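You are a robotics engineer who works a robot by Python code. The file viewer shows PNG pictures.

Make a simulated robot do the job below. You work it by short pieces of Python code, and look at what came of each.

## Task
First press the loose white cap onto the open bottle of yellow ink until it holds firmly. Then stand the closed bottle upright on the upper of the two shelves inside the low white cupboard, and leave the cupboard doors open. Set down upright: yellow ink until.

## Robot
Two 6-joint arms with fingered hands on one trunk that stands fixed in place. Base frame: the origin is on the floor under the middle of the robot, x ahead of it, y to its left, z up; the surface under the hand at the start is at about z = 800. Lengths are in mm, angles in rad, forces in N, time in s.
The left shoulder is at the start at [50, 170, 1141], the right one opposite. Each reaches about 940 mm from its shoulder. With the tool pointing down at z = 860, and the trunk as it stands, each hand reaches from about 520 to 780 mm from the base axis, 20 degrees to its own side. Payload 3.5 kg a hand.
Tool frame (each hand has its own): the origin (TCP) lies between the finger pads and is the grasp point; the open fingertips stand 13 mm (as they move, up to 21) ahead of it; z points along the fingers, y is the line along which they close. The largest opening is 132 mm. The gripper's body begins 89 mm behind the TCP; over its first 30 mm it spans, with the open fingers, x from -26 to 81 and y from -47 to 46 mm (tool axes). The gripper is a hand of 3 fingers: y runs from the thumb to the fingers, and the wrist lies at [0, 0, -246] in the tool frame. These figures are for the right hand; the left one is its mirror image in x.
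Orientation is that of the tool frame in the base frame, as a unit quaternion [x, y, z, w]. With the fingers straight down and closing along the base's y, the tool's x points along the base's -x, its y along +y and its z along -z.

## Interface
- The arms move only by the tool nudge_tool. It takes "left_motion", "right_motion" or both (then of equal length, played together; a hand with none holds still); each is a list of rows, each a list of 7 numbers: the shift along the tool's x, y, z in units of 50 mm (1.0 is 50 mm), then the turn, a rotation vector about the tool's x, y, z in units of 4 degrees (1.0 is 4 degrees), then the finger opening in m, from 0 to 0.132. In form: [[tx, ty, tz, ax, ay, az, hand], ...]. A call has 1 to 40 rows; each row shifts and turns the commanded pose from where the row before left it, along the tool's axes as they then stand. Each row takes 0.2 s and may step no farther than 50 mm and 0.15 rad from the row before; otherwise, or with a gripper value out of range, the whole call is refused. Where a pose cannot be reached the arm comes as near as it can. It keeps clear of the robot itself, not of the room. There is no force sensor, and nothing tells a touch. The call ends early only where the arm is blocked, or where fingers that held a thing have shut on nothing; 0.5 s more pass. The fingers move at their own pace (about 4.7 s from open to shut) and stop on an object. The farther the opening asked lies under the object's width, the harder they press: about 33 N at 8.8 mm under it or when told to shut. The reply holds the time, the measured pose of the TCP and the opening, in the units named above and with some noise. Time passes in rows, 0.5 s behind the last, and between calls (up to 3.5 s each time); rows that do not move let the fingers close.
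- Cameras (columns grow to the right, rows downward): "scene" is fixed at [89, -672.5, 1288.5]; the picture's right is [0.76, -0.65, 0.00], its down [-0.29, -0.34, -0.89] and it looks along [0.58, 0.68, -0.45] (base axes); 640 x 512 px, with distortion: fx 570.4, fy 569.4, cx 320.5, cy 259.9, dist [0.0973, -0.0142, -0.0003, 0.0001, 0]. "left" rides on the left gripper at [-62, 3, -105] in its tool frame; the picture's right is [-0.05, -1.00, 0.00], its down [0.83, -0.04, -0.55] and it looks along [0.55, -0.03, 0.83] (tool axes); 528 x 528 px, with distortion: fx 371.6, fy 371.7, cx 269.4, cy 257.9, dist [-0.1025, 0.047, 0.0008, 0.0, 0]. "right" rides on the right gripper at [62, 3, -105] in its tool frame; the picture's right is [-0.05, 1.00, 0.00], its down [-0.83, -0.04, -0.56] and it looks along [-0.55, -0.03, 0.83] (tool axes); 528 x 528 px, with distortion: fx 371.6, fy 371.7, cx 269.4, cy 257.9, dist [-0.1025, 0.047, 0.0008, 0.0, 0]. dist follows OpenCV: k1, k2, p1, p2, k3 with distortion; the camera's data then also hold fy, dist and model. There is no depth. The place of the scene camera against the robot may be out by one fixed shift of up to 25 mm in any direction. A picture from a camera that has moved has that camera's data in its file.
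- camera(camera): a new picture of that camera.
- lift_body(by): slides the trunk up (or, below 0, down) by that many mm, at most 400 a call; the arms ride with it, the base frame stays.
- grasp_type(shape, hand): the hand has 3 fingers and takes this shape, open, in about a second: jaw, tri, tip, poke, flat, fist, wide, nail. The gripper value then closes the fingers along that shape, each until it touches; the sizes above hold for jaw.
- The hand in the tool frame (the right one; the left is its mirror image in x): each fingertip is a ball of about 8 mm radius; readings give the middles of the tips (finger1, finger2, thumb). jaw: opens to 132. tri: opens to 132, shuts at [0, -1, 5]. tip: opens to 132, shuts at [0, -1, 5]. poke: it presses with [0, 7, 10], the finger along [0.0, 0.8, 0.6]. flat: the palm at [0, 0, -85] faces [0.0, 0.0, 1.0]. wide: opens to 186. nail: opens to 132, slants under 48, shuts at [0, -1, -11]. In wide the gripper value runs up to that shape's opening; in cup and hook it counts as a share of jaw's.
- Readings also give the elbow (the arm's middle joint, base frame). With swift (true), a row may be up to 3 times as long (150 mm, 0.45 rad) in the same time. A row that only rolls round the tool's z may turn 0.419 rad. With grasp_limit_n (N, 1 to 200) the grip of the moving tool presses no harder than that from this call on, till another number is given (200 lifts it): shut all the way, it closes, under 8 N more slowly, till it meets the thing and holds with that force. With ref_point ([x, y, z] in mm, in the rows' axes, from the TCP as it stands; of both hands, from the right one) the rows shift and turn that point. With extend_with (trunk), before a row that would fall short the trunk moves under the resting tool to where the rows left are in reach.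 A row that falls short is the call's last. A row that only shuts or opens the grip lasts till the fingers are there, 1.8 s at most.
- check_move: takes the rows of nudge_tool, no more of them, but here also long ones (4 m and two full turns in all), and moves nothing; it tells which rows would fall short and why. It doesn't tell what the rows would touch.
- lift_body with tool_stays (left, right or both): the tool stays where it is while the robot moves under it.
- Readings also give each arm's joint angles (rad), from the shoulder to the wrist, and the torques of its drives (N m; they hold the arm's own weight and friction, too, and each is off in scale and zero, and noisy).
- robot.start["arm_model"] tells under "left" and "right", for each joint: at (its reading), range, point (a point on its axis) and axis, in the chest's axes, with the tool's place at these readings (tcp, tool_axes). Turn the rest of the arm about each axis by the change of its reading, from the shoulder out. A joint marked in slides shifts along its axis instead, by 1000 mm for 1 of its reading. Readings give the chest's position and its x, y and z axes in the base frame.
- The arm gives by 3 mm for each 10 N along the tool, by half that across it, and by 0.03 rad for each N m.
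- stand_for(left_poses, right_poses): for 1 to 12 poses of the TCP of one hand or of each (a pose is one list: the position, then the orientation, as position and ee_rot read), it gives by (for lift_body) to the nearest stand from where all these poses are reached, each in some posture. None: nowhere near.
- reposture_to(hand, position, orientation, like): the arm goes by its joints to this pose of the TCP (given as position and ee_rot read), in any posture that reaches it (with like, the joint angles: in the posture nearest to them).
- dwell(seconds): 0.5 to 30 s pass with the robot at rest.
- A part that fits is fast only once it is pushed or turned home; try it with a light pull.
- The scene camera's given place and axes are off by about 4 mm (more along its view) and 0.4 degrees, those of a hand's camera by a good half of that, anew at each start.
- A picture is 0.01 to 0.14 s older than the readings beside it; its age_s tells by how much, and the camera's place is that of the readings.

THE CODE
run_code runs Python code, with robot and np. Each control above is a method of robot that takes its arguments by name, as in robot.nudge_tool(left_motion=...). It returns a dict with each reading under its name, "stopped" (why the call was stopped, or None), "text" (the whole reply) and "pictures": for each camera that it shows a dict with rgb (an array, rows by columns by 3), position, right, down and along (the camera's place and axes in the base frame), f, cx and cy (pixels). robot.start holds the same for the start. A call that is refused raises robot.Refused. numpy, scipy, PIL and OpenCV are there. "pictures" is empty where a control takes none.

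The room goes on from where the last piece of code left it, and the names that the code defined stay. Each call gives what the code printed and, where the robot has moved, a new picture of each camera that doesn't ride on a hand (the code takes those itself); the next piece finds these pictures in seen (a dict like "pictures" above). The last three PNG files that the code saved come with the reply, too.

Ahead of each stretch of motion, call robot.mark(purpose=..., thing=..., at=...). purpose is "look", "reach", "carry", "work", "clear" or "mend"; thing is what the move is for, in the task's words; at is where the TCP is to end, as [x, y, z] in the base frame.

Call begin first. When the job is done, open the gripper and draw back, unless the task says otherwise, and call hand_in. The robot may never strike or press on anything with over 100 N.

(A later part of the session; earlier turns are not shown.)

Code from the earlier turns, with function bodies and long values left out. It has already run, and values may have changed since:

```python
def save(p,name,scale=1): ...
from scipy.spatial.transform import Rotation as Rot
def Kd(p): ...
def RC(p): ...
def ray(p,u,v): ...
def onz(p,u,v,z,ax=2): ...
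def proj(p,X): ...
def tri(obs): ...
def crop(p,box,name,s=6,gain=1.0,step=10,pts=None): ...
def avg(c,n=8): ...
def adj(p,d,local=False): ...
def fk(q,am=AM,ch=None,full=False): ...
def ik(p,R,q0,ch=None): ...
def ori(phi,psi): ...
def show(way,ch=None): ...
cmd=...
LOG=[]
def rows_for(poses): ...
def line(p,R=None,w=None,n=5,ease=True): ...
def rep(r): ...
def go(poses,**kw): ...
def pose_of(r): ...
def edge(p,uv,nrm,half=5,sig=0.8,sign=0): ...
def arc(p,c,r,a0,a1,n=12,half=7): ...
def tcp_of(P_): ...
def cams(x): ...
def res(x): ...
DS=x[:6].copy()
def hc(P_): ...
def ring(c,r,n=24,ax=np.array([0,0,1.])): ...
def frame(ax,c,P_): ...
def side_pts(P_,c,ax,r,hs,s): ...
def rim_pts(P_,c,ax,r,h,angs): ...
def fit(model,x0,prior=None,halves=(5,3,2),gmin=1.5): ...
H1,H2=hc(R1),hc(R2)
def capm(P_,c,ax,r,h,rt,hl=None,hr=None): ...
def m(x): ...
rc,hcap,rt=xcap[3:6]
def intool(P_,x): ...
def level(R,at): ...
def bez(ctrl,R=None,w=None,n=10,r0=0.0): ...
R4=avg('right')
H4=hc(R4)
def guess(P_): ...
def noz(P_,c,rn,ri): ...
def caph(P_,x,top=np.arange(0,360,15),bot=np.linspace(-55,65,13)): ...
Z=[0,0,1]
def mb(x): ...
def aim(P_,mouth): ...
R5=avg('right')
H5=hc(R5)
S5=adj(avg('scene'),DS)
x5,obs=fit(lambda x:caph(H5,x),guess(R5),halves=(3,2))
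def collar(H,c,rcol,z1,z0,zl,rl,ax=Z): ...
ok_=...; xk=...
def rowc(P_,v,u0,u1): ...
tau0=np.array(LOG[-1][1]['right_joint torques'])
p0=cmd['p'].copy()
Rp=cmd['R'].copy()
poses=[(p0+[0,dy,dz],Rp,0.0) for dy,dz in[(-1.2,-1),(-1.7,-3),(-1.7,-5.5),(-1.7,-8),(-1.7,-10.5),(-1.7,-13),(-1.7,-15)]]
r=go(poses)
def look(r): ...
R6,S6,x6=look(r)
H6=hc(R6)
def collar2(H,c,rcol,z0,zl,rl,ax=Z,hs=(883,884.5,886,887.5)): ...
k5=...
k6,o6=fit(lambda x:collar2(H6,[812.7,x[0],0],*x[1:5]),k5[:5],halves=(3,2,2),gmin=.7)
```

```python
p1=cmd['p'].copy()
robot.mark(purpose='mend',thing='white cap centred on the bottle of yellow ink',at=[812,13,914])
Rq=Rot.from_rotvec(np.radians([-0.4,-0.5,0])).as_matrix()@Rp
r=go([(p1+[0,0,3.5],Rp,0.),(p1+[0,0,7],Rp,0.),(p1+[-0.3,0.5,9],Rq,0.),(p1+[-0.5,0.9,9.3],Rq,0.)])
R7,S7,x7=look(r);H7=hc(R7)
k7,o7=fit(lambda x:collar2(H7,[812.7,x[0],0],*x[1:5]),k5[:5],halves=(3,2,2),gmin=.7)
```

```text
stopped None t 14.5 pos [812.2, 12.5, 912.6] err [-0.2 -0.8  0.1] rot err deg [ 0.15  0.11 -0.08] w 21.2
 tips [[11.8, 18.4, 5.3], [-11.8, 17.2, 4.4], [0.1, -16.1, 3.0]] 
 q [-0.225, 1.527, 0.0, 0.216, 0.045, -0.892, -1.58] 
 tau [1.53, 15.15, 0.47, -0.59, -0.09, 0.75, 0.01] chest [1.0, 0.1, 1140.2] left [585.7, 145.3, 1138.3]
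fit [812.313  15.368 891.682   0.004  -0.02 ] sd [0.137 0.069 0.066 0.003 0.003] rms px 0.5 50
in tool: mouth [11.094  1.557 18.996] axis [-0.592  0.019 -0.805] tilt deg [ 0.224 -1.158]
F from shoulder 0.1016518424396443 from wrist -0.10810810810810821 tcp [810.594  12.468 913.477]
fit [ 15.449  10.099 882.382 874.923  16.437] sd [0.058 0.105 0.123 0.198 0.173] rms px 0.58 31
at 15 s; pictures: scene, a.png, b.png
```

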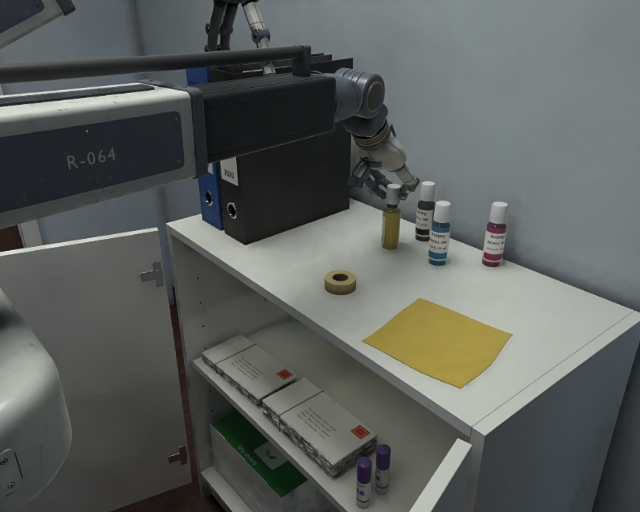

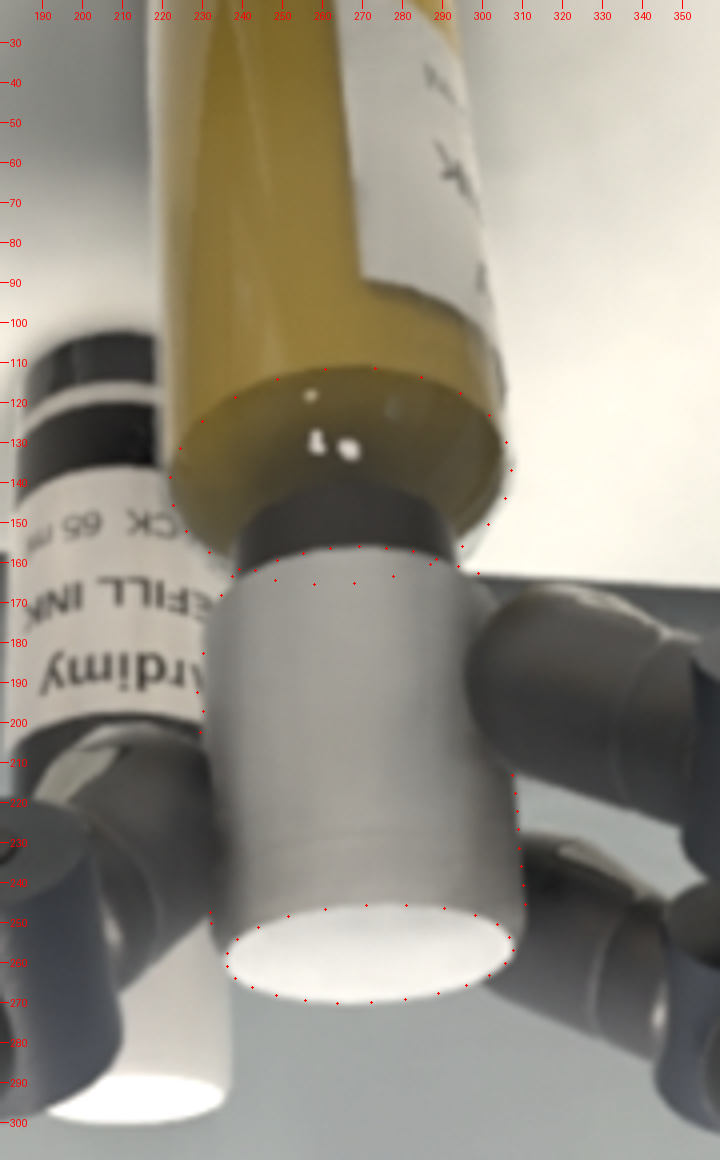

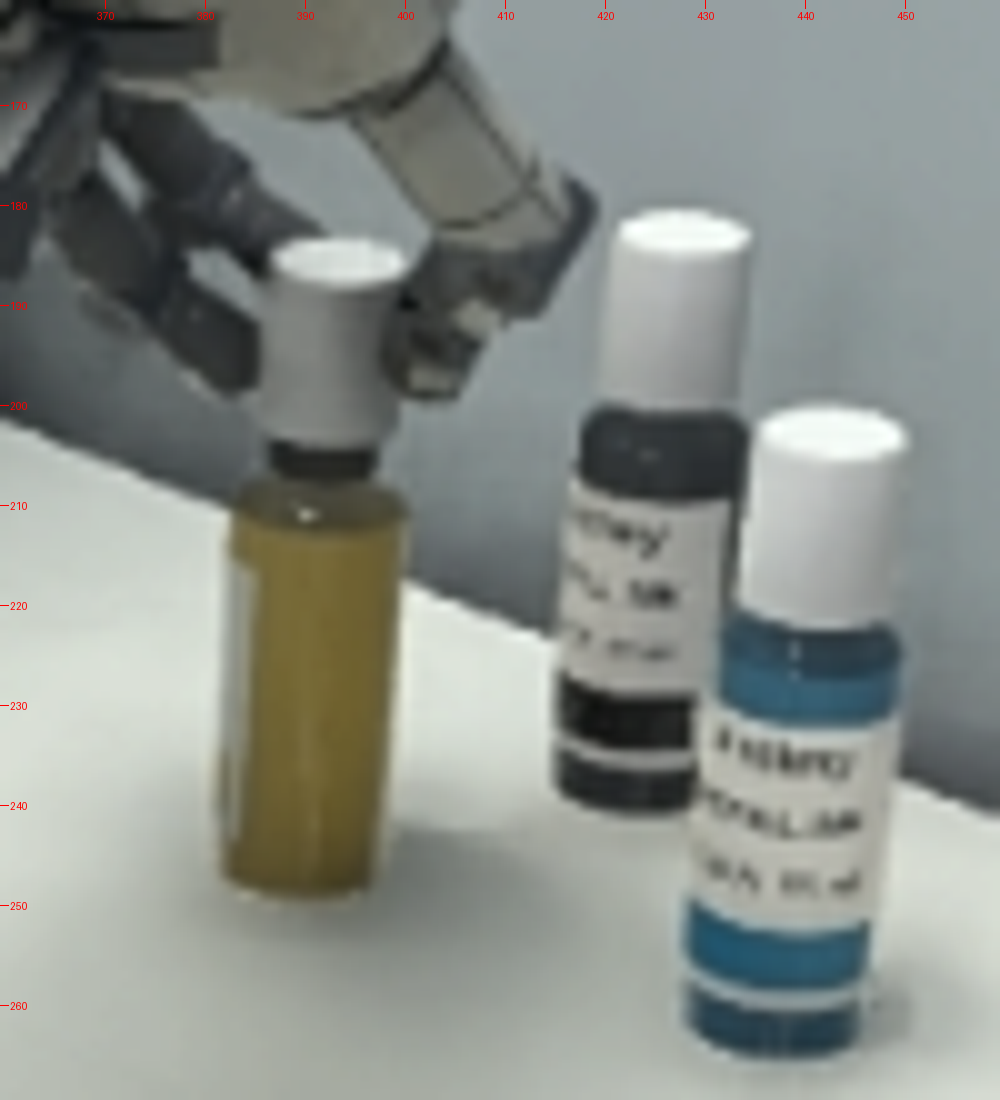

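```python
p2=cmd['p'].copy()
robot.mark(purpose='work',thing='white cap onto the bottle of yellow ink',at=[812,13,905])
r=go([(p2+[0,0,-dz],Rq,0.) for dz in(1,2.5,4.5,7,10,13,16)])
R8,S8,x8=look(r);H8=hc(R8)
k8,o8=fit(lambda x:[(H8,)+rim_pts(H8,np.array([812.7,x[0],0]),Z,x[2],x[1],np.linspace(-70,70,20))],[15.6,875.3,16.3],halves=(5,3,2),gmin=.7)
```

```text
stopped None t 16.2 pos [810.2, 14.4, 905.2] err [-2.2  1.1  8.7] rot err deg [ 0.33 -0.23 -0.16] w 21.2
 tips [[12.4, 17.3, 3.9], [-11.8, 17.2, 4.4], [0.1, -16.1, 3.0]] 
 q [-0.225, 1.51, 0.0, 0.215, 0.045, -0.866, -1.581] 
 tau [1.7, 7.08, 0.4, -0.45, -0.11, -0.84, 0.02] chest [1.4, 0.9, 1141.1] left [584.3, 145.6, 1139.9]
fit [811.478  15.427 883.922  -0.004  -0.007] sd [0.126 0.057 0.063 0.003 0.002] rms px 0.31 52
in tool: mouth [10.901  1.386 18.498] axis [-0.596  0.032 -0.802] tilt deg [-0.207 -0.42 ]
F from shoulder 10.355781448538755 from wrist 8.486486486486486 tcp [809.65   12.746 905.191]
fit [ 15.862 875.201  16.499] sd [0.063 0.122 0.113] rms px 0.31 20
at 16 s; pictures: scene, a.png, b.png
```

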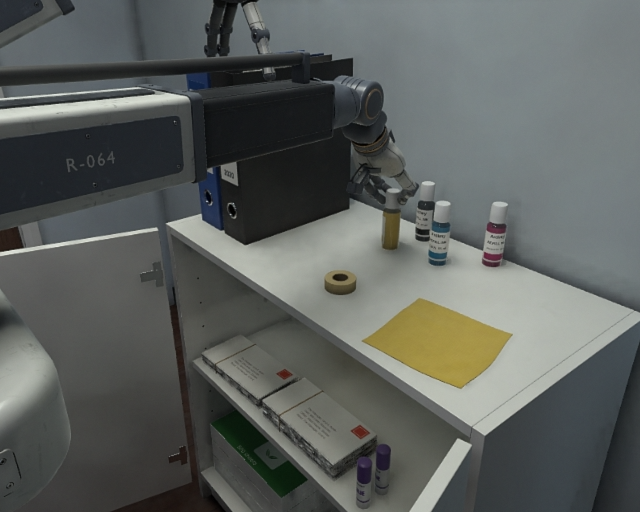

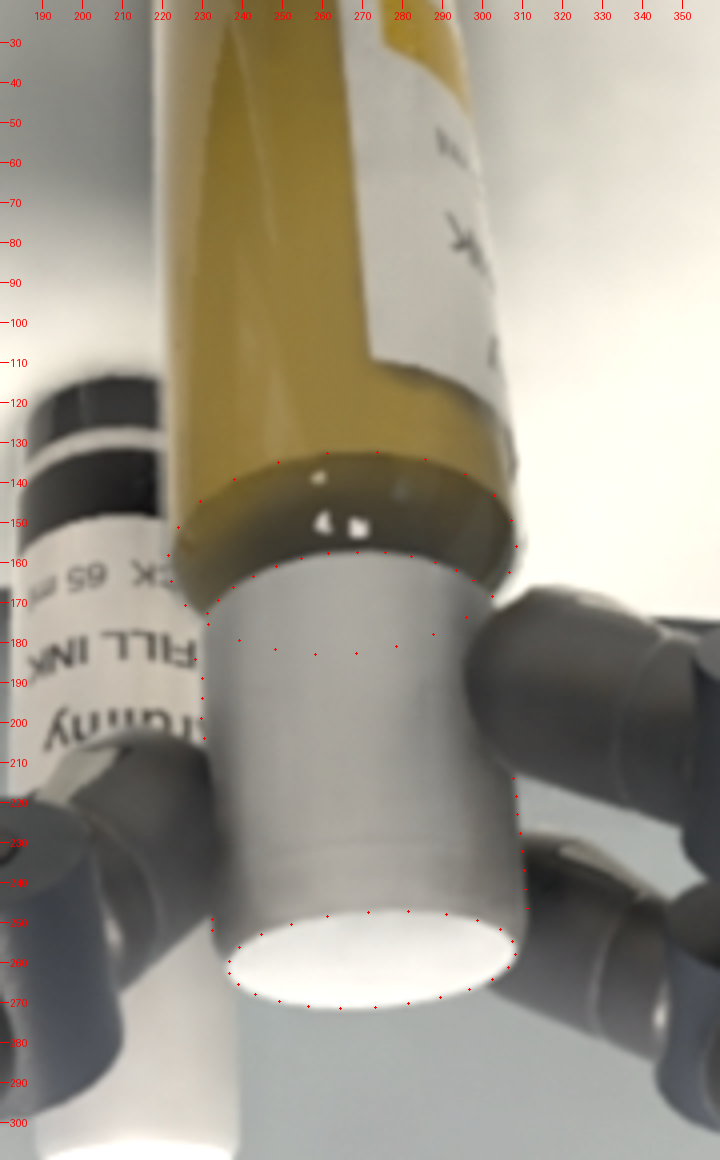

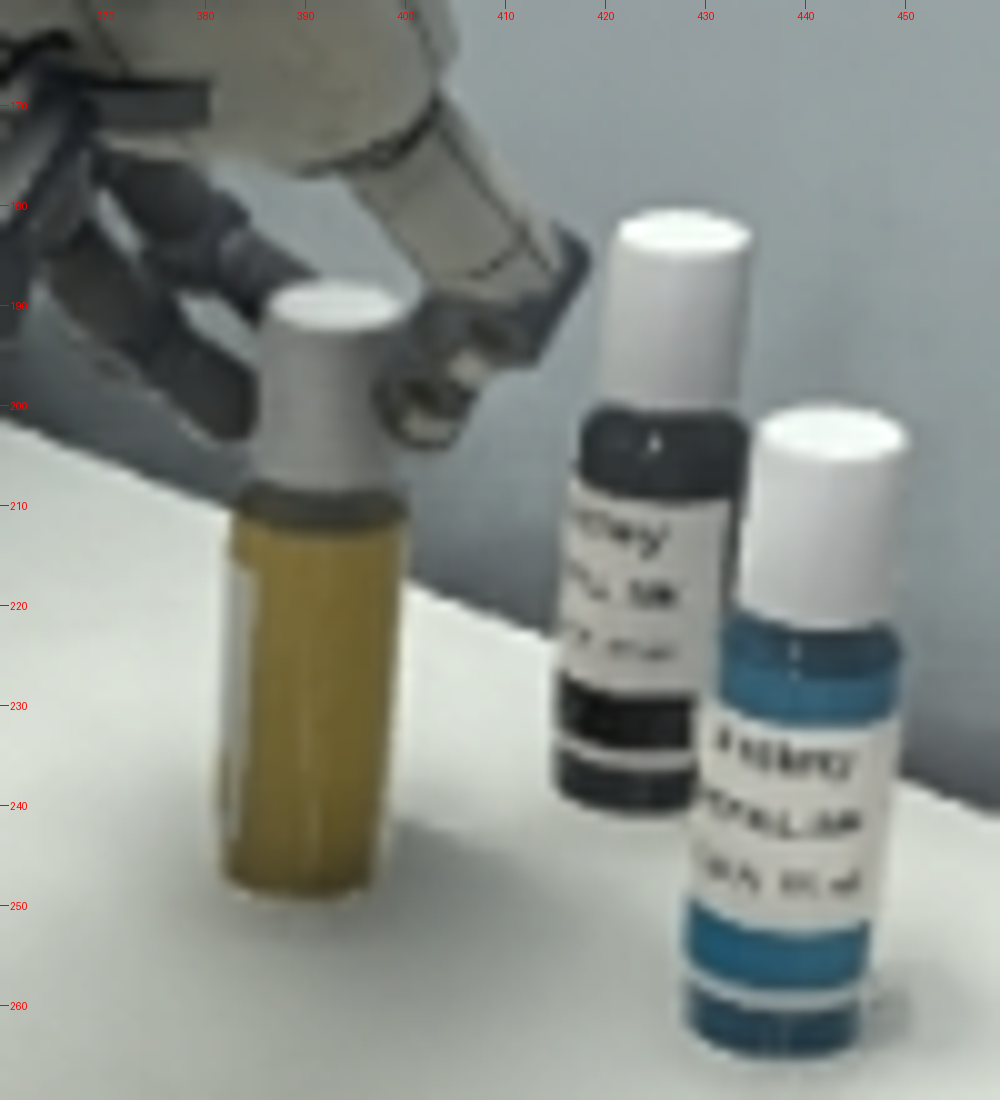

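```python
p3=cmd['p'].copy()
robot.mark(purpose='work',thing='white cap onto the bottle of yellow ink',at=[811,13,904])
r=go([(p3+[0.09*dz,0.01*dz,-dz],Rq,0.) for dz in(2,5,8,11,12.5)])
R9,S9,x9=look(r);H9=hc(R9)
def liq(H,g=(15.6,875.3,16.3)): return fit(lambda x:[(H,)+rim_pts(H,np.array([812.7,x[0],0]),Z,x[2],x[1],np.linspace(-70,70,20))],g,halves=(5,3,2),gmin=.7)[0]
liq(H9)
def gap(P_):
    a=np.mean([edge(P_,(u,157.5),(0,1),5)[0][1] for u in(262,266,274,278)]);b=np.mean([edge(P_,(u,133),(0,1),4)[0][1] for u in(264,268,272,276)]);c=np.mean([edge(P_,(u,110),(0,1),6)[0][1] for u in(276,278,280)])
    print('px: cap rim',a.round(2),'ink line',b.round(2),'label',c.round(2),'gap',(a-b).round(2),(a-c).round(2))
gap(R8);gap(R9)
```

```text
stopped None t 17.4 pos [811.8, 13.5, 903.9] err [-1.7  0.1 19.9] rot err deg [ 0.49 -0.95 -0.03] w 21.8
 tips [[11.7, 19.0, 3.9], [-12.2, 17.8, 4.5], [-0.8, -16.1, 2.9]] 
 q [-0.225, 1.503, 0.0, 0.215, 0.047, -0.85, -1.585] 
 tau [1.37, -10.08, 0.39, 1.55, 0.0, -3.95, -0.05] chest [-1.8, -0.3, 1140.6] left [583.5, 146.6, 1139.4]
fit [811.823  14.359 884.273  -0.003   0.004] sd [0.123 0.056 0.057 0.002 0.002] rms px 0.19 51
in tool: mouth [10.492  1.839 17.325] axis [-0.607  0.042 -0.793] tilt deg [-0.167  0.236]
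F from shoulder 32.16010165184244 from wrist 25.297297297297295 tcp [810.238  11.329 904.32 ]
fit [ 14.723 875.724  16.377] sd [0.06  0.118 0.115] rms px 0.19 20
px: cap rim 157.72 ink line 132.6 label 110.07 gap 25.12 47.66
px: cap rim 158.87 ink line 134.98 label 111.77 gap 23.9 47.11
at 17 s; pictures: scene, a.png, b.png
```

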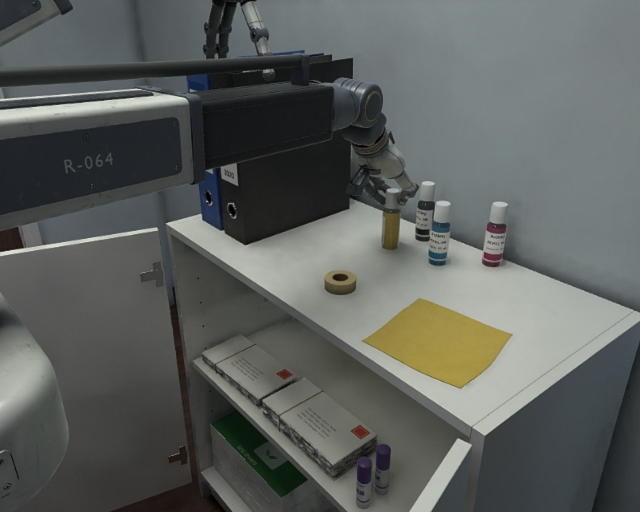

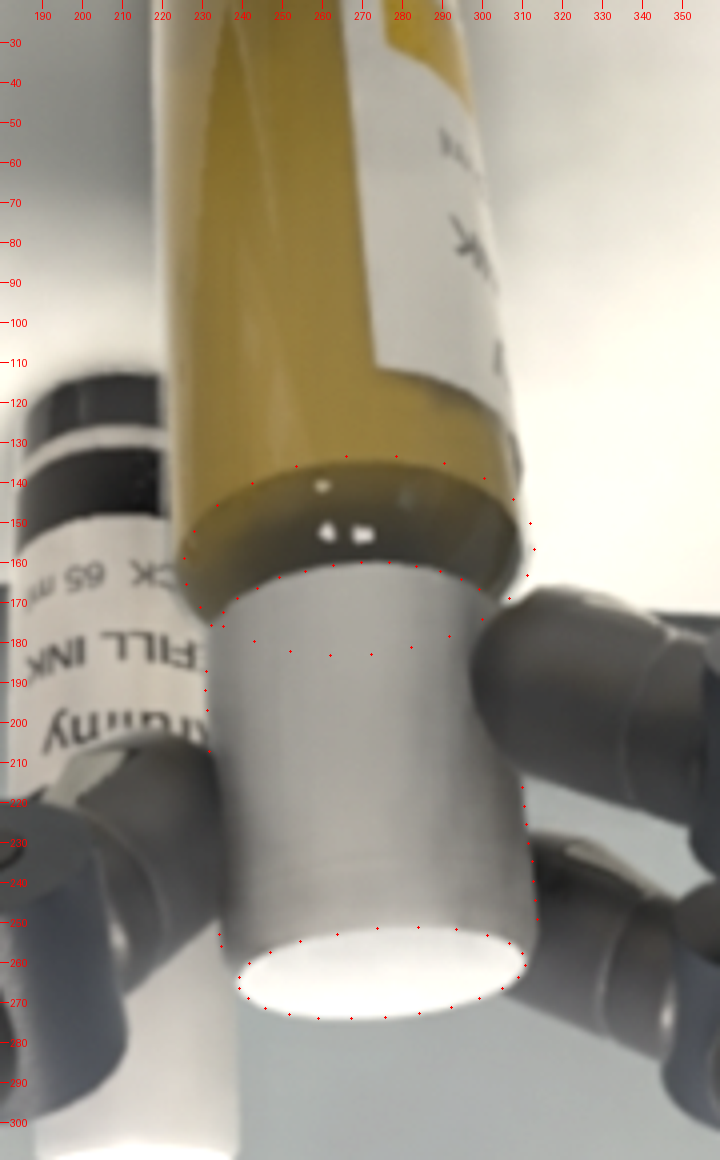

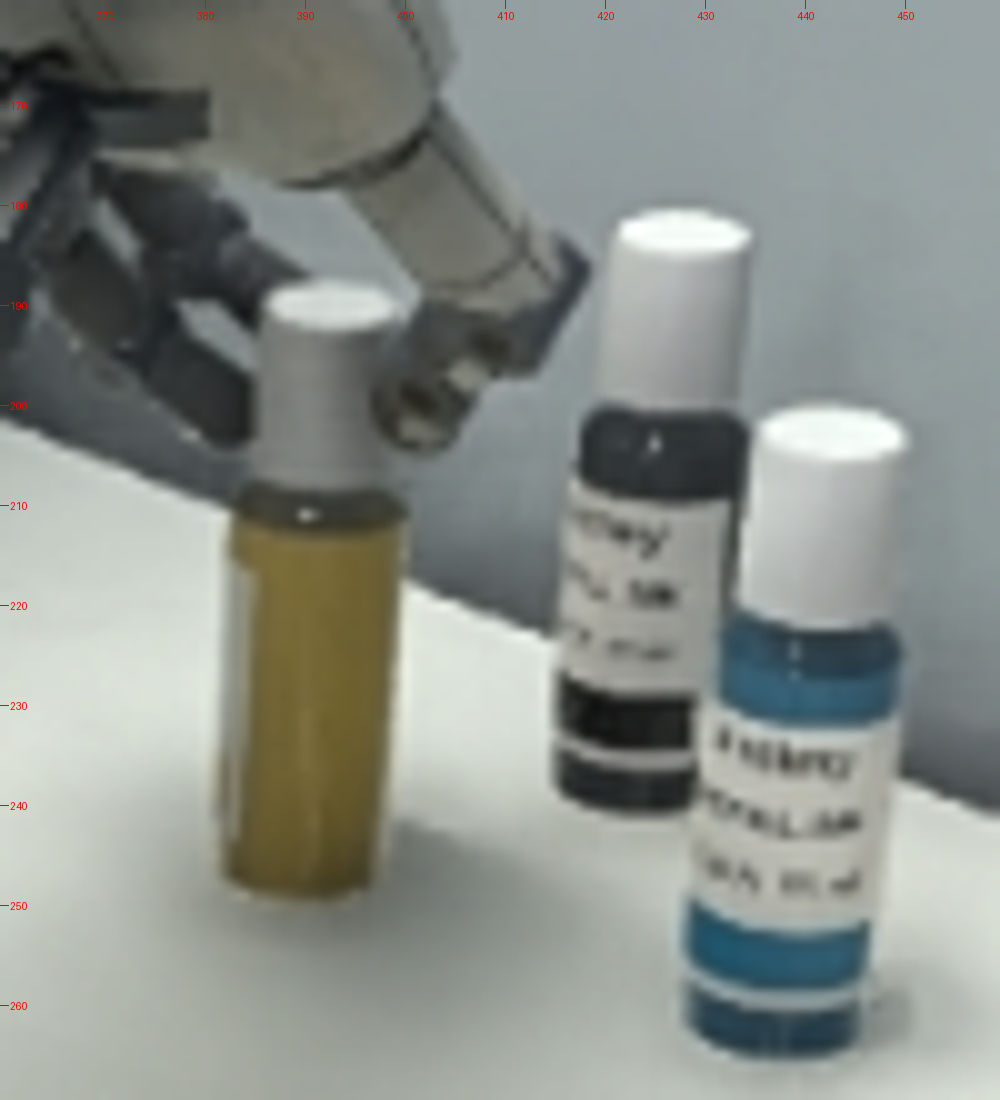

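```python
def ms(x,Sx,y):
    c=np.array([x[0],y,0.])
    return [(Sx,)+rim_pts(Sx,c,Z,12.1,x[1],np.arange(0,360,20)),(Sx,)+rim_pts(Sx,c,Z,rc,x[2],np.linspace(-45,45,8)),(Sx,)+rim_pts(Sx,c,Z,15,x[3],np.linspace(-40,25,8))]
for n,(X,Y) in dict(yel=(811.7,15.6),blue=(829,-85.3),blk=(888.5,-.5),pink=(899,-150)).items():
    xx,_=fit(lambda x:ms(x,S9,Y),[X,914.5,883,799.2],halves=(2,2));print(n,'top-base',xx[1]-xx[3],'rim-base',xx[2]-xx[3])
# blue in H2: ink line, rim
xx,o=fit(lambda x:[(H2,)+rim_pts(H2,np.array([830.1,-84.8,0]),Z,16.1,x[0],np.linspace(-50,50,8)),(H2,)+rim_pts(H2,np.array([830.1,-84.8,0]),Z,rc,x[1],np.linspace(-50,50,8)),(H2,)+rim_pts(H2,np.array([830.1,-84.8,0]),Z,17,x[2],np.linspace(-50,50,8))],[875,883.6,864],halves=(2,1.5))
xx,o=fit(lambda x:[(H9,)+rim_pts(H9,np.array([811.8,14.5,0]),Z,16.2,x[0],np.linspace(-50,50,8)),(H9,)+rim_pts(H9,np.array([811.8,14.4,0]),Z,rc,x[1],np.linspace(-50,50,8)),(H9,)+rim_pts(H9,np.array([811.8,14.5,0]),Z,17.1,x[2],np.linspace(-45,-15,6))],[876,884.3,865],halves=(5,2))
save(R9,'a.png',2)
```

```text
fit [811.706 913.942 882.844 799.848] sd [0.483 0.213 0.285 0.302] rms px 0.2 32
yel top-base 114.093297211763 rim-base 82.99553411924069
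fit [829.126 914.45  883.464 800.174] sd [0.441 0.202 0.272 0.297] rms px 0.18 33
blue top-base 114.27606054801481 rim-base 83.28982840968354
fit [888.958 914.352 883.245 799.948] sd [0.494 0.221 0.299 0.311] rms px 0.13 34
blk top-base 114.40415963719909 rim-base 83.2967367441571
fit [899.959 913.901 882.925 799.749] sd [0.458 0.219 0.261 0.307] rms px 0.09 34
pink top-base 114.1526954769912 rim-base 83.1768703302397
fit [875.157 883.757 862.961] sd [0.086 0.086 0.223] rms px 0.14 17
fit [876.311 884.269 867.263] sd [0.05 0.05 0.06] rms px 0.12 22
at 17 s; pictures: a.png
```

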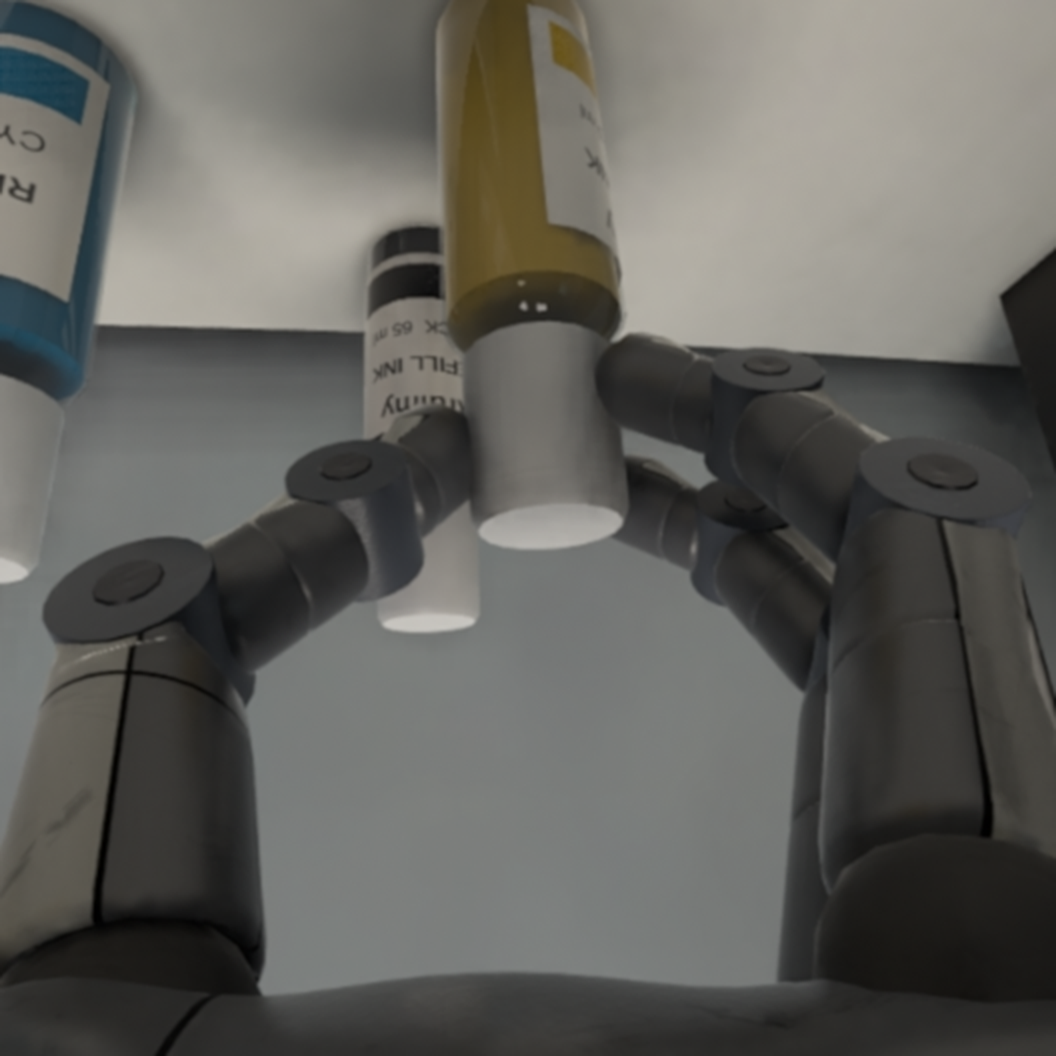

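```python
p4=cmd['p'].copy()
robot.mark(purpose='work',thing='light pull on the white cap',at=[811,13,913])
r=go([(p4+[-min(dz,20)*0.08,0,dz],Rq,0.) for dz in(5,12,18,22,25,28,29)])
R10,S10,x10=look(r);H10=hc(R10)
gap(R10)
fit(lambda x:ms(x,S10,15.6),[811.7,x10[2]+30.2,x10[2]-1,x10[2]-84],halves=(2,2));
```

```text
stopped None t 19.1 pos [810.5, 14.7, 915.3] err [-1.4  1.3  2.3] rot err deg [ 0.17  0.22 -0.19] w 21.4
 tips [[12.1, 18.8, 4.7], [-11.8, 18.4, 5.3], [-0.8, -16.1, 2.9]] 
 q [-0.229, 1.529, 0.0, 0.216, 0.042, -0.892, -1.576] 
 tau [1.97, 16.44, 0.42, 0.13, -0.03, 0.69, 0.0] chest [2.0, 0.0, 1139.7] left [586.4, 146.9, 1138.8]
fit [813.291  15.988 894.034  -0.011   0.009] sd [0.126 0.067 0.065 0.003 0.003] rms px 0.24 51
in tool: mouth [10.998  1.968 18.864] axis [-0.587  0.05  -0.808] tilt deg [-0.633  0.536]
F from shoulder -1.5374841168996198 from wrist 0.21621621621621642 tcp [811.619  12.726 915.649]
px: cap rim 155.5 ink line 131.52 label 109.17 gap 23.97 46.33
fit [809.551 925.071 893.876 810.899] sd [0.433 0.207 0.28  0.295] rms px 0.27 34
at 19 s; pictures: scene, a.png, b.png
```

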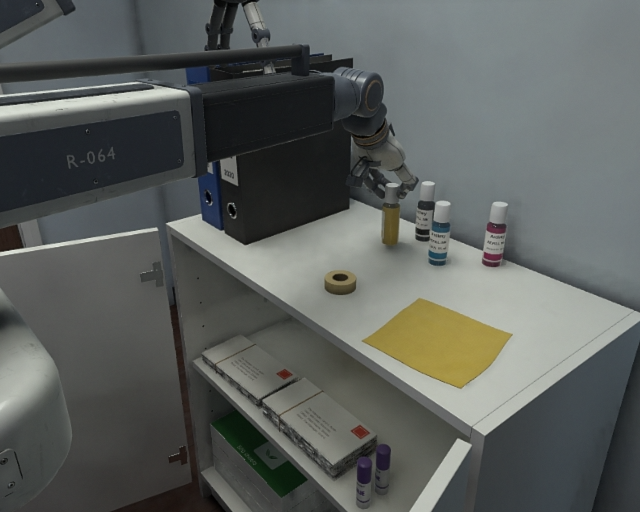

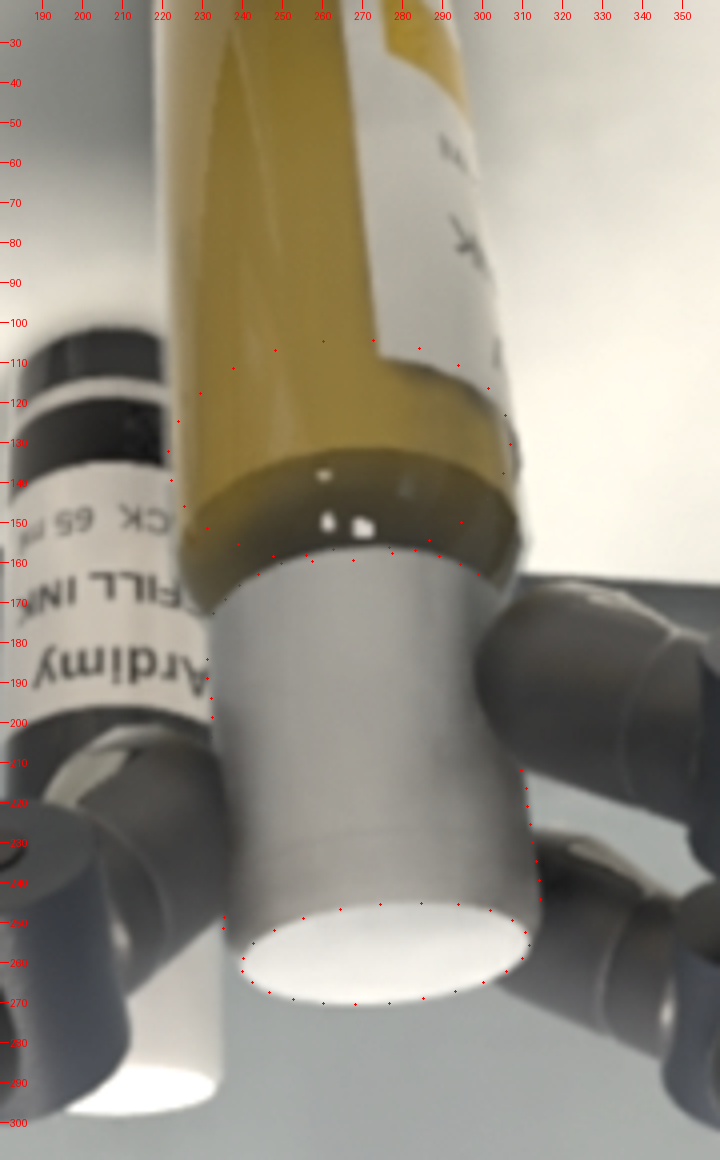

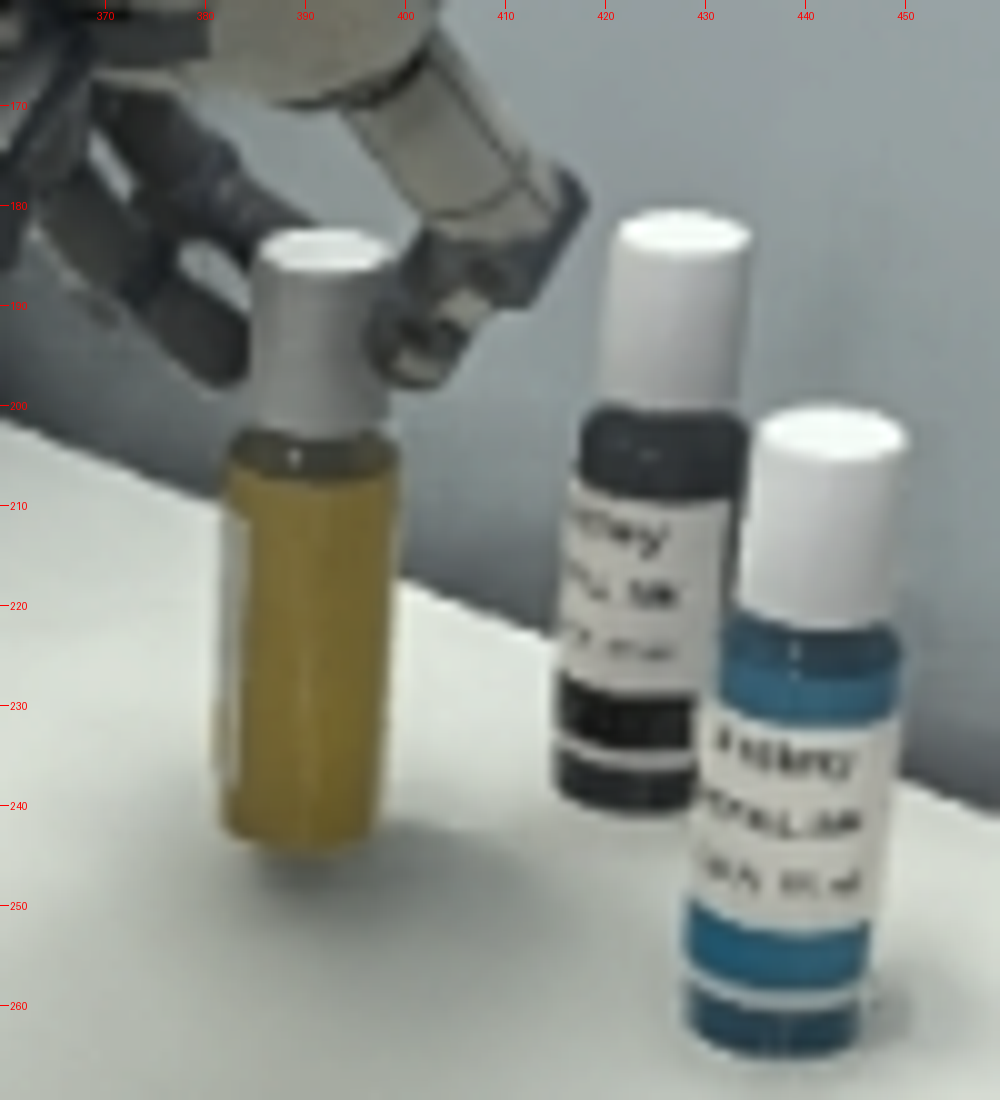

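```python
from scipy.interpolate import CubicSpline
ct,at=intool(R10,x10)
pc,Rc=tcp_of(R10);Rlev=level(Rc,at)@Rc.T@cmd['R']
psi0=np.degrees(np.arctan2(Rlev[1,2],Rlev[0,2]));print(psi0,np.degrees(np.arcsin(-Rlev[2,2])))
Rpsi=lambda psi:Rot.from_euler('z',psi-psi0,degrees=True).as_matrix()@Rlev
def path(way,n,w=None,ramp=0.15):
    w=cmd['w'] if w is None else w
    ps=np.degrees(np.arctan2(cmd['R'][1,2],cmd['R'][0,2]))
    dR=Rot.from_matrix(Rpsi(ps).T@cmd['R']).as_rotvec()
    W=np.array([np.r_[cmd['p'],ps]]+[list(k) for k in way],float);sc=np.array([1,1,1,4.])
    t=np.r_[0,np.cumsum(np.linalg.norm(np.diff(W,axis=0)*sc,axis=1))];cs=CubicSpline(t,W,bc_type='natural')
    u=(np.arange(n)+.5)/n;v=np.sin(np.pi/2*np.minimum(1,np.minimum(u,1-u)/ramp));s=np.cumsum(v)/v.sum()
    return [(cs(k*t[-1])[:3],Rpsi(cs(k*t[-1])[3])@Rot.from_rotvec(dR*(1-k)).as_matrix(),w) for k in s]
def chk(poses):
    q=np.array(LOG[-1][1]['right_joint angles'])
    for p,R,w in poses:
        q=ik(p,R,q);kn=p+R@[-12,64,-45];print(p.round(),q.round(3),'knuckle',kn.round())
    print(robot.check_move(right_motion=rows_for(poses))['text'])
way=[(775,0,948,8),(670,-75,957,-17),(565,-155,953,-52),(497,-188,935,-74),(468,-188,850,-77),(460,-200,760,-69),(480,-225,660,-52),(515,-252,577,-38)]
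poses=path(way,34);chk(poses)
```

```text
in tool: mouth [10.998  1.968 18.864] axis [-0.587  0.05  -0.808] tilt deg [-0.633  0.536]
16.995228487404756 53.83563689927271
[809.  13. 916.] [-0.228  1.525  0.     0.215  0.032 -0.888 -1.566] knuckle [779.  70. 962.]
[801.  10. 925.] [-0.235  1.538  0.     0.206  0.003 -0.901 -1.516] knuckle [772.  68. 971.]
[788.   5. 938.] [-0.244  1.559  0.     0.192 -0.042 -0.922 -1.441] knuckle [762.  65. 983.]
[771.  -2. 951.] [-0.255  1.58   0.     0.175 -0.096 -0.949 -1.348] knuckle [749.  59. 996.]
[751. -13. 959.] [-0.264  1.595  0.     0.155 -0.156 -0.975 -1.246] knuckle [ 734.   49. 1005.]
[730. -28. 963.] [-0.27   1.603  0.     0.134 -0.215 -0.999 -1.143] knuckle [ 718.   36. 1008.]
[709. -43. 963.] [-0.274  1.604  0.     0.114 -0.272 -1.022 -1.04 ] knuckle [ 703.   21. 1008.]
[689. -59. 960.] [-0.277  1.6    0.     0.096 -0.327 -1.046 -0.938] knuckle [ 688.    5. 1006.]
[670. -75. 957.] [-0.28   1.595  0.     0.08  -0.379 -1.073 -0.836] knuckle [ 675.  -11. 1003.]
[652. -90. 954.] [-0.283  1.59   0.     0.066 -0.427 -1.106 -0.736] knuckle [ 663.  -27. 1000.]
[ 634. -104.  952.] [-0.286  1.587  0.     0.055 -0.471 -1.145 -0.637] knuckle [652. -42. 998.]
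[ 618. -118.  951.] [-0.289  1.585  0.     0.045 -0.51  -1.191 -0.54 ] knuckle [641. -57. 997.]
[ 601. -130.  951.] [-0.293  1.585  0.     0.038 -0.545 -1.243 -0.443] knuckle [630. -72. 997.]
[ 584. -142.  952.] [-0.296  1.586  0.     0.031 -0.575 -1.302 -0.347] knuckle [619. -88. 997.]
[ 566. -154.  953.] [-0.297  1.589  0.     0.026 -0.599 -1.368 -0.251] knuckle [ 607. -104.  999.]
[ 547. -166.  954.] [-0.297  1.593  0.     0.02  -0.617 -1.439 -0.154] knuckle [ 594. -121. 1000.]
[ 528. -176.  954.] [-0.294  1.592  0.     0.015 -0.629 -1.503 -0.061] knuckle [ 579. -137. 1000.]
[ 510. -184.  947.] [-0.292  1.576  0.     0.01  -0.634 -1.548  0.027] knuckle [ 565. -151.  993.]
[ 494. -189.  931.] [-0.293  1.539  0.     0.004 -0.634 -1.561  0.109] knuckle [ 551. -159.  977.]
[ 482. -189.  904.] [-0.3    1.475  0.    -0.    -0.632 -1.537  0.184] knuckle [ 540. -162.  950.]
[ 473. -188.  872.] [-0.308  1.397  0.    -0.003 -0.633 -1.484  0.245] knuckle [ 531. -161.  918.]
[ 466. -188.  839.] [-0.313  1.315  0.    -0.004 -0.64  -1.412  0.286] knuckle [ 524. -161.  885.]
[ 462. -191.  808.] [-0.31   1.238  0.    -0.005 -0.655 -1.328  0.304] knuckle [ 519. -162.  855.]
[ 460. -196.  780.] [-0.3    1.164  0.    -0.005 -0.677 -1.234  0.305] knuckle [ 515. -164.  826.]
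[ 460. -202.  753.] [-0.283  1.094  0.    -0.003 -0.706 -1.135  0.294] knuckle [ 514. -166.  799.]
[ 463. -207.  727.] [-0.262  1.029  0.     0.002 -0.742 -1.032  0.274] knuckle [ 514. -168.  773.]
[ 468. -214.  701.] [-0.234  0.97   0.     0.009 -0.783 -0.929  0.248] knuckle [ 515. -170.  748.]
[ 474. -220.  677.] [-0.2    0.916  0.     0.019 -0.828 -0.827  0.217] knuckle [ 519. -173.  723.]
[ 483. -227.  653.] [-0.162  0.87   0.     0.032 -0.875 -0.729  0.184] knuckle [ 523. -177.  699.]
[ 492. -235.  629.] [-0.12   0.831  0.     0.047 -0.922 -0.638  0.149] knuckle [ 529. -182.  675.]
[ 501. -242.  608.] [-0.081  0.8    0.     0.062 -0.963 -0.561  0.116] knuckle [ 535. -187.  654.]
[ 508. -247.  591.] [-0.049  0.779  0.     0.076 -0.995 -0.502  0.089] knuckle [ 539. -191.  638.]
[ 513. -251.  581.] [-0.029  0.767  0.     0.084 -1.014 -0.466  0.07 ] knuckle [ 543. -194.  627.]
[ 515. -252.  577.] [-0.022  0.763  0.     0.088 -1.021 -0.453  0.064] knuckle [ 544. -195.  623.]
right hand would fall short: row 20, 21, 22, 23, 25, 27 (row 20: joint 3 at its end (1 is at the shoulder); short by 31.0 mm and 0.035 rad; the last pose is in reach with the trunk moved by -100.0 mm; with extend_with the robot looks for a place from which the rows are in reach)
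right fingertips at the last pose, as now bent (base frame): [[522.0, -232.0, 568.0], [535.0, -246.0, 583.0], [504.0, -264.0, 575.0]]
at 19 s; pictures: scene
```

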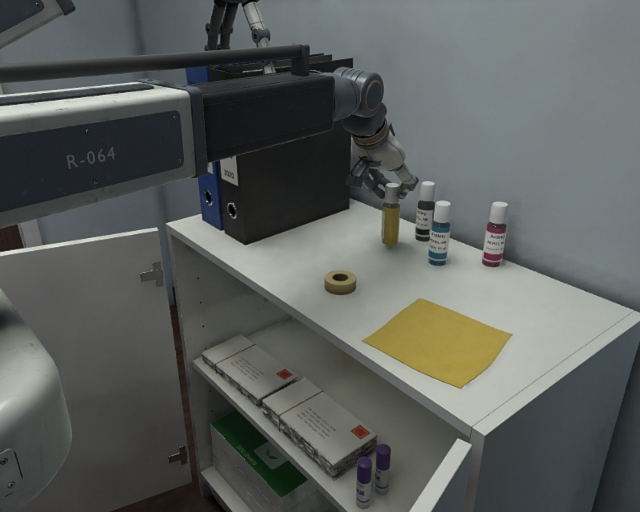

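```python
def fromw(wx,wy,wz,psi): return tuple(np.array([wx,wy,wz])+246*Rpsi(psi)[:,2])+(psi,)
way=[fromw(*k) for k in[(630,-24,1146,8),(535,-27,1155,-17),(465,-8,1152,-45),(430,25,1132,-63),(410,43,1050,-66),(388,22,960,-62),(380,-68,860,-50),(395,-172,776,-33)]]
poses=path(way,33);chk(poses)
```

```text
[809.  12. 916.] [-0.228  1.525  0.     0.215  0.033 -0.888 -1.566] knuckle [778.  69. 962.]
[800.   9. 925.] [-0.233  1.538  0.     0.205  0.005 -0.901 -1.519] knuckle [771.  67. 971.]
[786.   2. 938.] [-0.24   1.559  0.     0.19  -0.039 -0.922 -1.446] knuckle [761.  62. 983.]
[769.  -6. 950.] [-0.249  1.579  0.     0.172 -0.094 -0.948 -1.353] knuckle [747.  55. 996.]
[749. -18. 958.] [-0.258  1.593  0.     0.152 -0.156 -0.974 -1.245] knuckle [ 733.   44. 1004.]
[729. -32. 961.] [-0.266  1.6    0.     0.133 -0.221 -0.998 -1.133] knuckle [ 718.   32. 1007.]
[708. -46. 960.] [-0.274  1.6    0.     0.114 -0.284 -1.023 -1.019] knuckle [ 703.   18. 1006.]
[688. -60. 958.] [-0.282  1.596  0.     0.096 -0.344 -1.052 -0.905] knuckle [ 689.    4. 1004.]
[667. -74. 956.] [-0.291  1.592  0.     0.08  -0.4   -1.085 -0.794] knuckle [ 674.   -9. 1001.]
[647. -85. 954.] [-0.302  1.59   0.     0.066 -0.45  -1.126 -0.686] knuckle [ 660.  -22. 1000.]
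[627. -95. 953.] [-0.316  1.589  0.     0.053 -0.495 -1.174 -0.58 ] knuckle [646. -33. 999.]
[ 606. -103.  953.] [-0.333  1.589  0.     0.042 -0.535 -1.231 -0.473] knuckle [631. -43. 999.]
[ 584. -108.  953.] [-0.355  1.59   0.     0.032 -0.57  -1.296 -0.363] knuckle [615. -52. 999.]
[ 561. -111.  953.] [-0.383  1.591  0.     0.023 -0.6   -1.372 -0.248] knuckle [597. -58. 999.]
[ 536. -111.  953.] [-0.415  1.589  0.     0.016 -0.621 -1.452 -0.129] knuckle [579. -63. 998.]
[ 514. -109.  947.] [-0.447  1.576  0.     0.011 -0.632 -1.519 -0.014] knuckle [561. -65. 993.]
[ 495. -104.  933.] [-0.477  1.544  0.     0.008 -0.634 -1.554  0.091] knuckle [545. -64. 979.]
[483. -98. 908.] [-0.504  1.486  0.     0.007 -0.632 -1.547  0.18 ] knuckle [534. -59. 954.]
[474. -92. 877.] [-0.525  1.412  0.     0.008 -0.631 -1.508  0.252] knuckle [526. -54. 922.]
[467. -89. 843.] [-0.538  1.333  0.     0.009 -0.634 -1.448  0.305] knuckle [519. -51. 889.]
[462. -92. 811.] [-0.541  1.256  0.     0.01  -0.643 -1.379  0.341] knuckle [513. -53. 857.]
[458. -99. 781.] [-0.532  1.182  0.     0.01  -0.659 -1.299  0.361] knuckle [508. -59. 827.]
[ 456. -110.  753.] [-0.51   1.111  0.     0.01  -0.684 -1.211  0.365] knuckle [505. -68. 799.]
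[ 457. -125.  727.] [-0.472  1.045  0.     0.012 -0.716 -1.115  0.353] knuckle [504. -82. 774.]
[ 461. -143.  703.] [-0.422  0.984  0.     0.015 -0.756 -1.014  0.33 ] knuckle [506. -97. 750.]
[ 467. -162.  681.] [-0.362  0.929  0.     0.02  -0.802 -0.909  0.296] knuckle [ 509. -114.  727.]
[ 474. -181.  660.] [-0.295  0.881  0.     0.027 -0.852 -0.804  0.254] knuckle [ 514. -130.  706.]
[ 483. -199.  639.] [-0.226  0.841  0.     0.037 -0.903 -0.7    0.205] knuckle [ 519. -146.  685.]
[ 493. -215.  620.] [-0.155  0.808  0.     0.049 -0.951 -0.599  0.148] knuckle [ 525. -160.  666.]
[ 502. -230.  603.] [-0.091  0.783  0.     0.062 -0.989 -0.51   0.089] knuckle [ 531. -173.  649.]
[ 510. -241.  589.] [-0.039  0.767  0.     0.073 -1.013 -0.441  0.034] knuckle [ 536. -183.  635.]
[ 515. -249.  580.] [-0.006  0.758  0.     0.081 -1.023 -0.397 -0.006] knuckle [ 539. -189.  627.]
[ 517. -251.  577.] [ 0.005  0.755  0.     0.083 -1.026 -0.382 -0.021] knuckle [ 540. -191.  624.]
right hand would fall short: row 26, 27, 28, 29, 30, 31, 32, 33 (row 26: the arm would meet the robot's body; short by 9.0 mm and 0.017 rad; the last pose is in reach with the trunk moved by -100.0 mm; with extend_with the robot looks for a place from which the rows are in reach)
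right fingertips at the last pose, as now bent (base frame): [[522.0, -230.0, 568.0], [536.0, -243.0, 582.0], [507.0, -264.0, 575.0]]
at 19 s; pictures: scene
```

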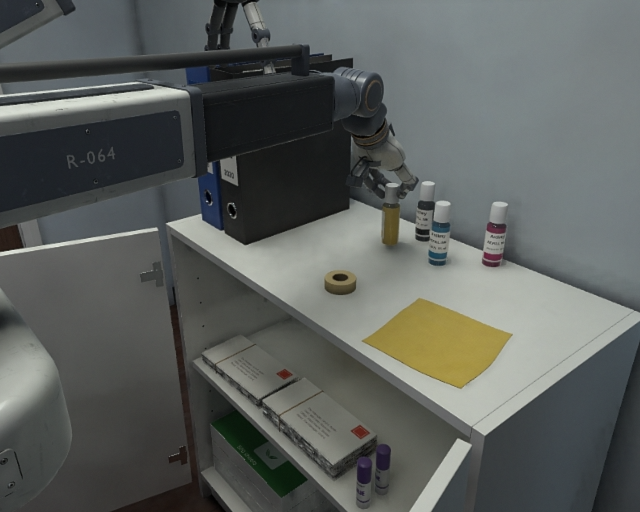

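```python
def sf(*ws):
    r=robot.stand_for(right_poses=[[float(v) for v in np.r_[w[:3],Rot.from_matrix(Rpsi(w[3])).as_quat()]] for w in ws]);return r['text']
for w in [(595,-280,549,-25),(595,-280,549,-10),(595,-280,575,-25),(517,-251,577,-33),(515,-270,600,-25),(500,-260,640,-35),(480,-225,660,-52),(463,-207,727,-62)]:
    print(w,sf(w))
```

```text
(595, -280, 549, -25) by: -100.0
(595, -280, 549, -10) by: -100.0
(595, -280, 575, -25) by: -100.0
(517, -251, 577, -33) by: -100.0
(515, -270, 600, -25) by: -600.0
(500, -260, 640, -35) by: -600.0
(480, -225, 660, -52) by: -600.0
(463, -207, 727, -62) by: -500.0
at 19 s; pictures: scene
```

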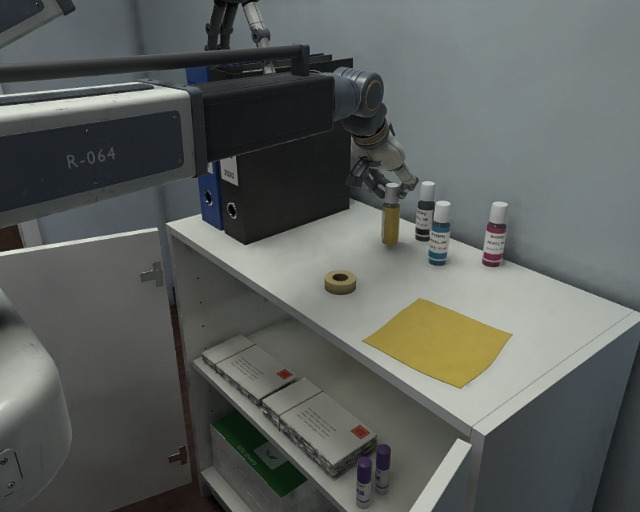

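```python
def sfq(q):
    p,R=fk(np.array(q));r=robot.stand_for(right_poses=[[float(v) for v in np.r_[p,Rot.from_matrix(R).as_quat()]]]);return r.get('by')
for yaw in(-0.7,-0.5,-0.3,-0.1,0.1,0.3):
    print(yaw,[(pt,sfq([yaw,pt,0,0.12,-0.6,-0.7,-0.3])) for pt in(1.05,1.0,0.97,0.94,0.91,0.88,0.85,0.8)])
```

```text
-0.7 [(1.05, -100.0), (1.0, -100.0), (0.97, -100.0), (0.94, -100.0), (0.91, -100.0), (0.88, -200.0), (0.85, -200.0), (0.8, -200.0)]
-0.5 [(1.05, 0.0), (1.0, 0.0), (0.97, -100.0), (0.94, -100.0), (0.91, -100.0), (0.88, -100.0), (0.85, -100.0), (0.8, -200.0)]
-0.3 [(1.05, 0.0), (1.0, 0.0), (0.97, 0.0), (0.94, 0.0), (0.91, -100.0), (0.88, -100.0), (0.85, -100.0), (0.8, -100.0)]
-0.1 [(1.05, 0.0), (1.0, 0.0), (0.97, 0.0), (0.94, 0.0), (0.91, 0.0), (0.88, -100.0), (0.85, -100.0), (0.8, -100.0)]
0.1 [(1.05, 0.0), (1.0, 0.0), (0.97, 0.0), (0.94, 0.0), (0.91, 0.0), (0.88, -100.0), (0.85, -100.0), (0.8, -100.0)]
0.3 [(1.05, 0.0), (1.0, 0.0), (0.97, 0.0), (0.94, 0.0), (0.91, -100.0), (0.88, -100.0), (0.85, -100.0), (0.8, -100.0)]
at 19 s; pictures: scene
```

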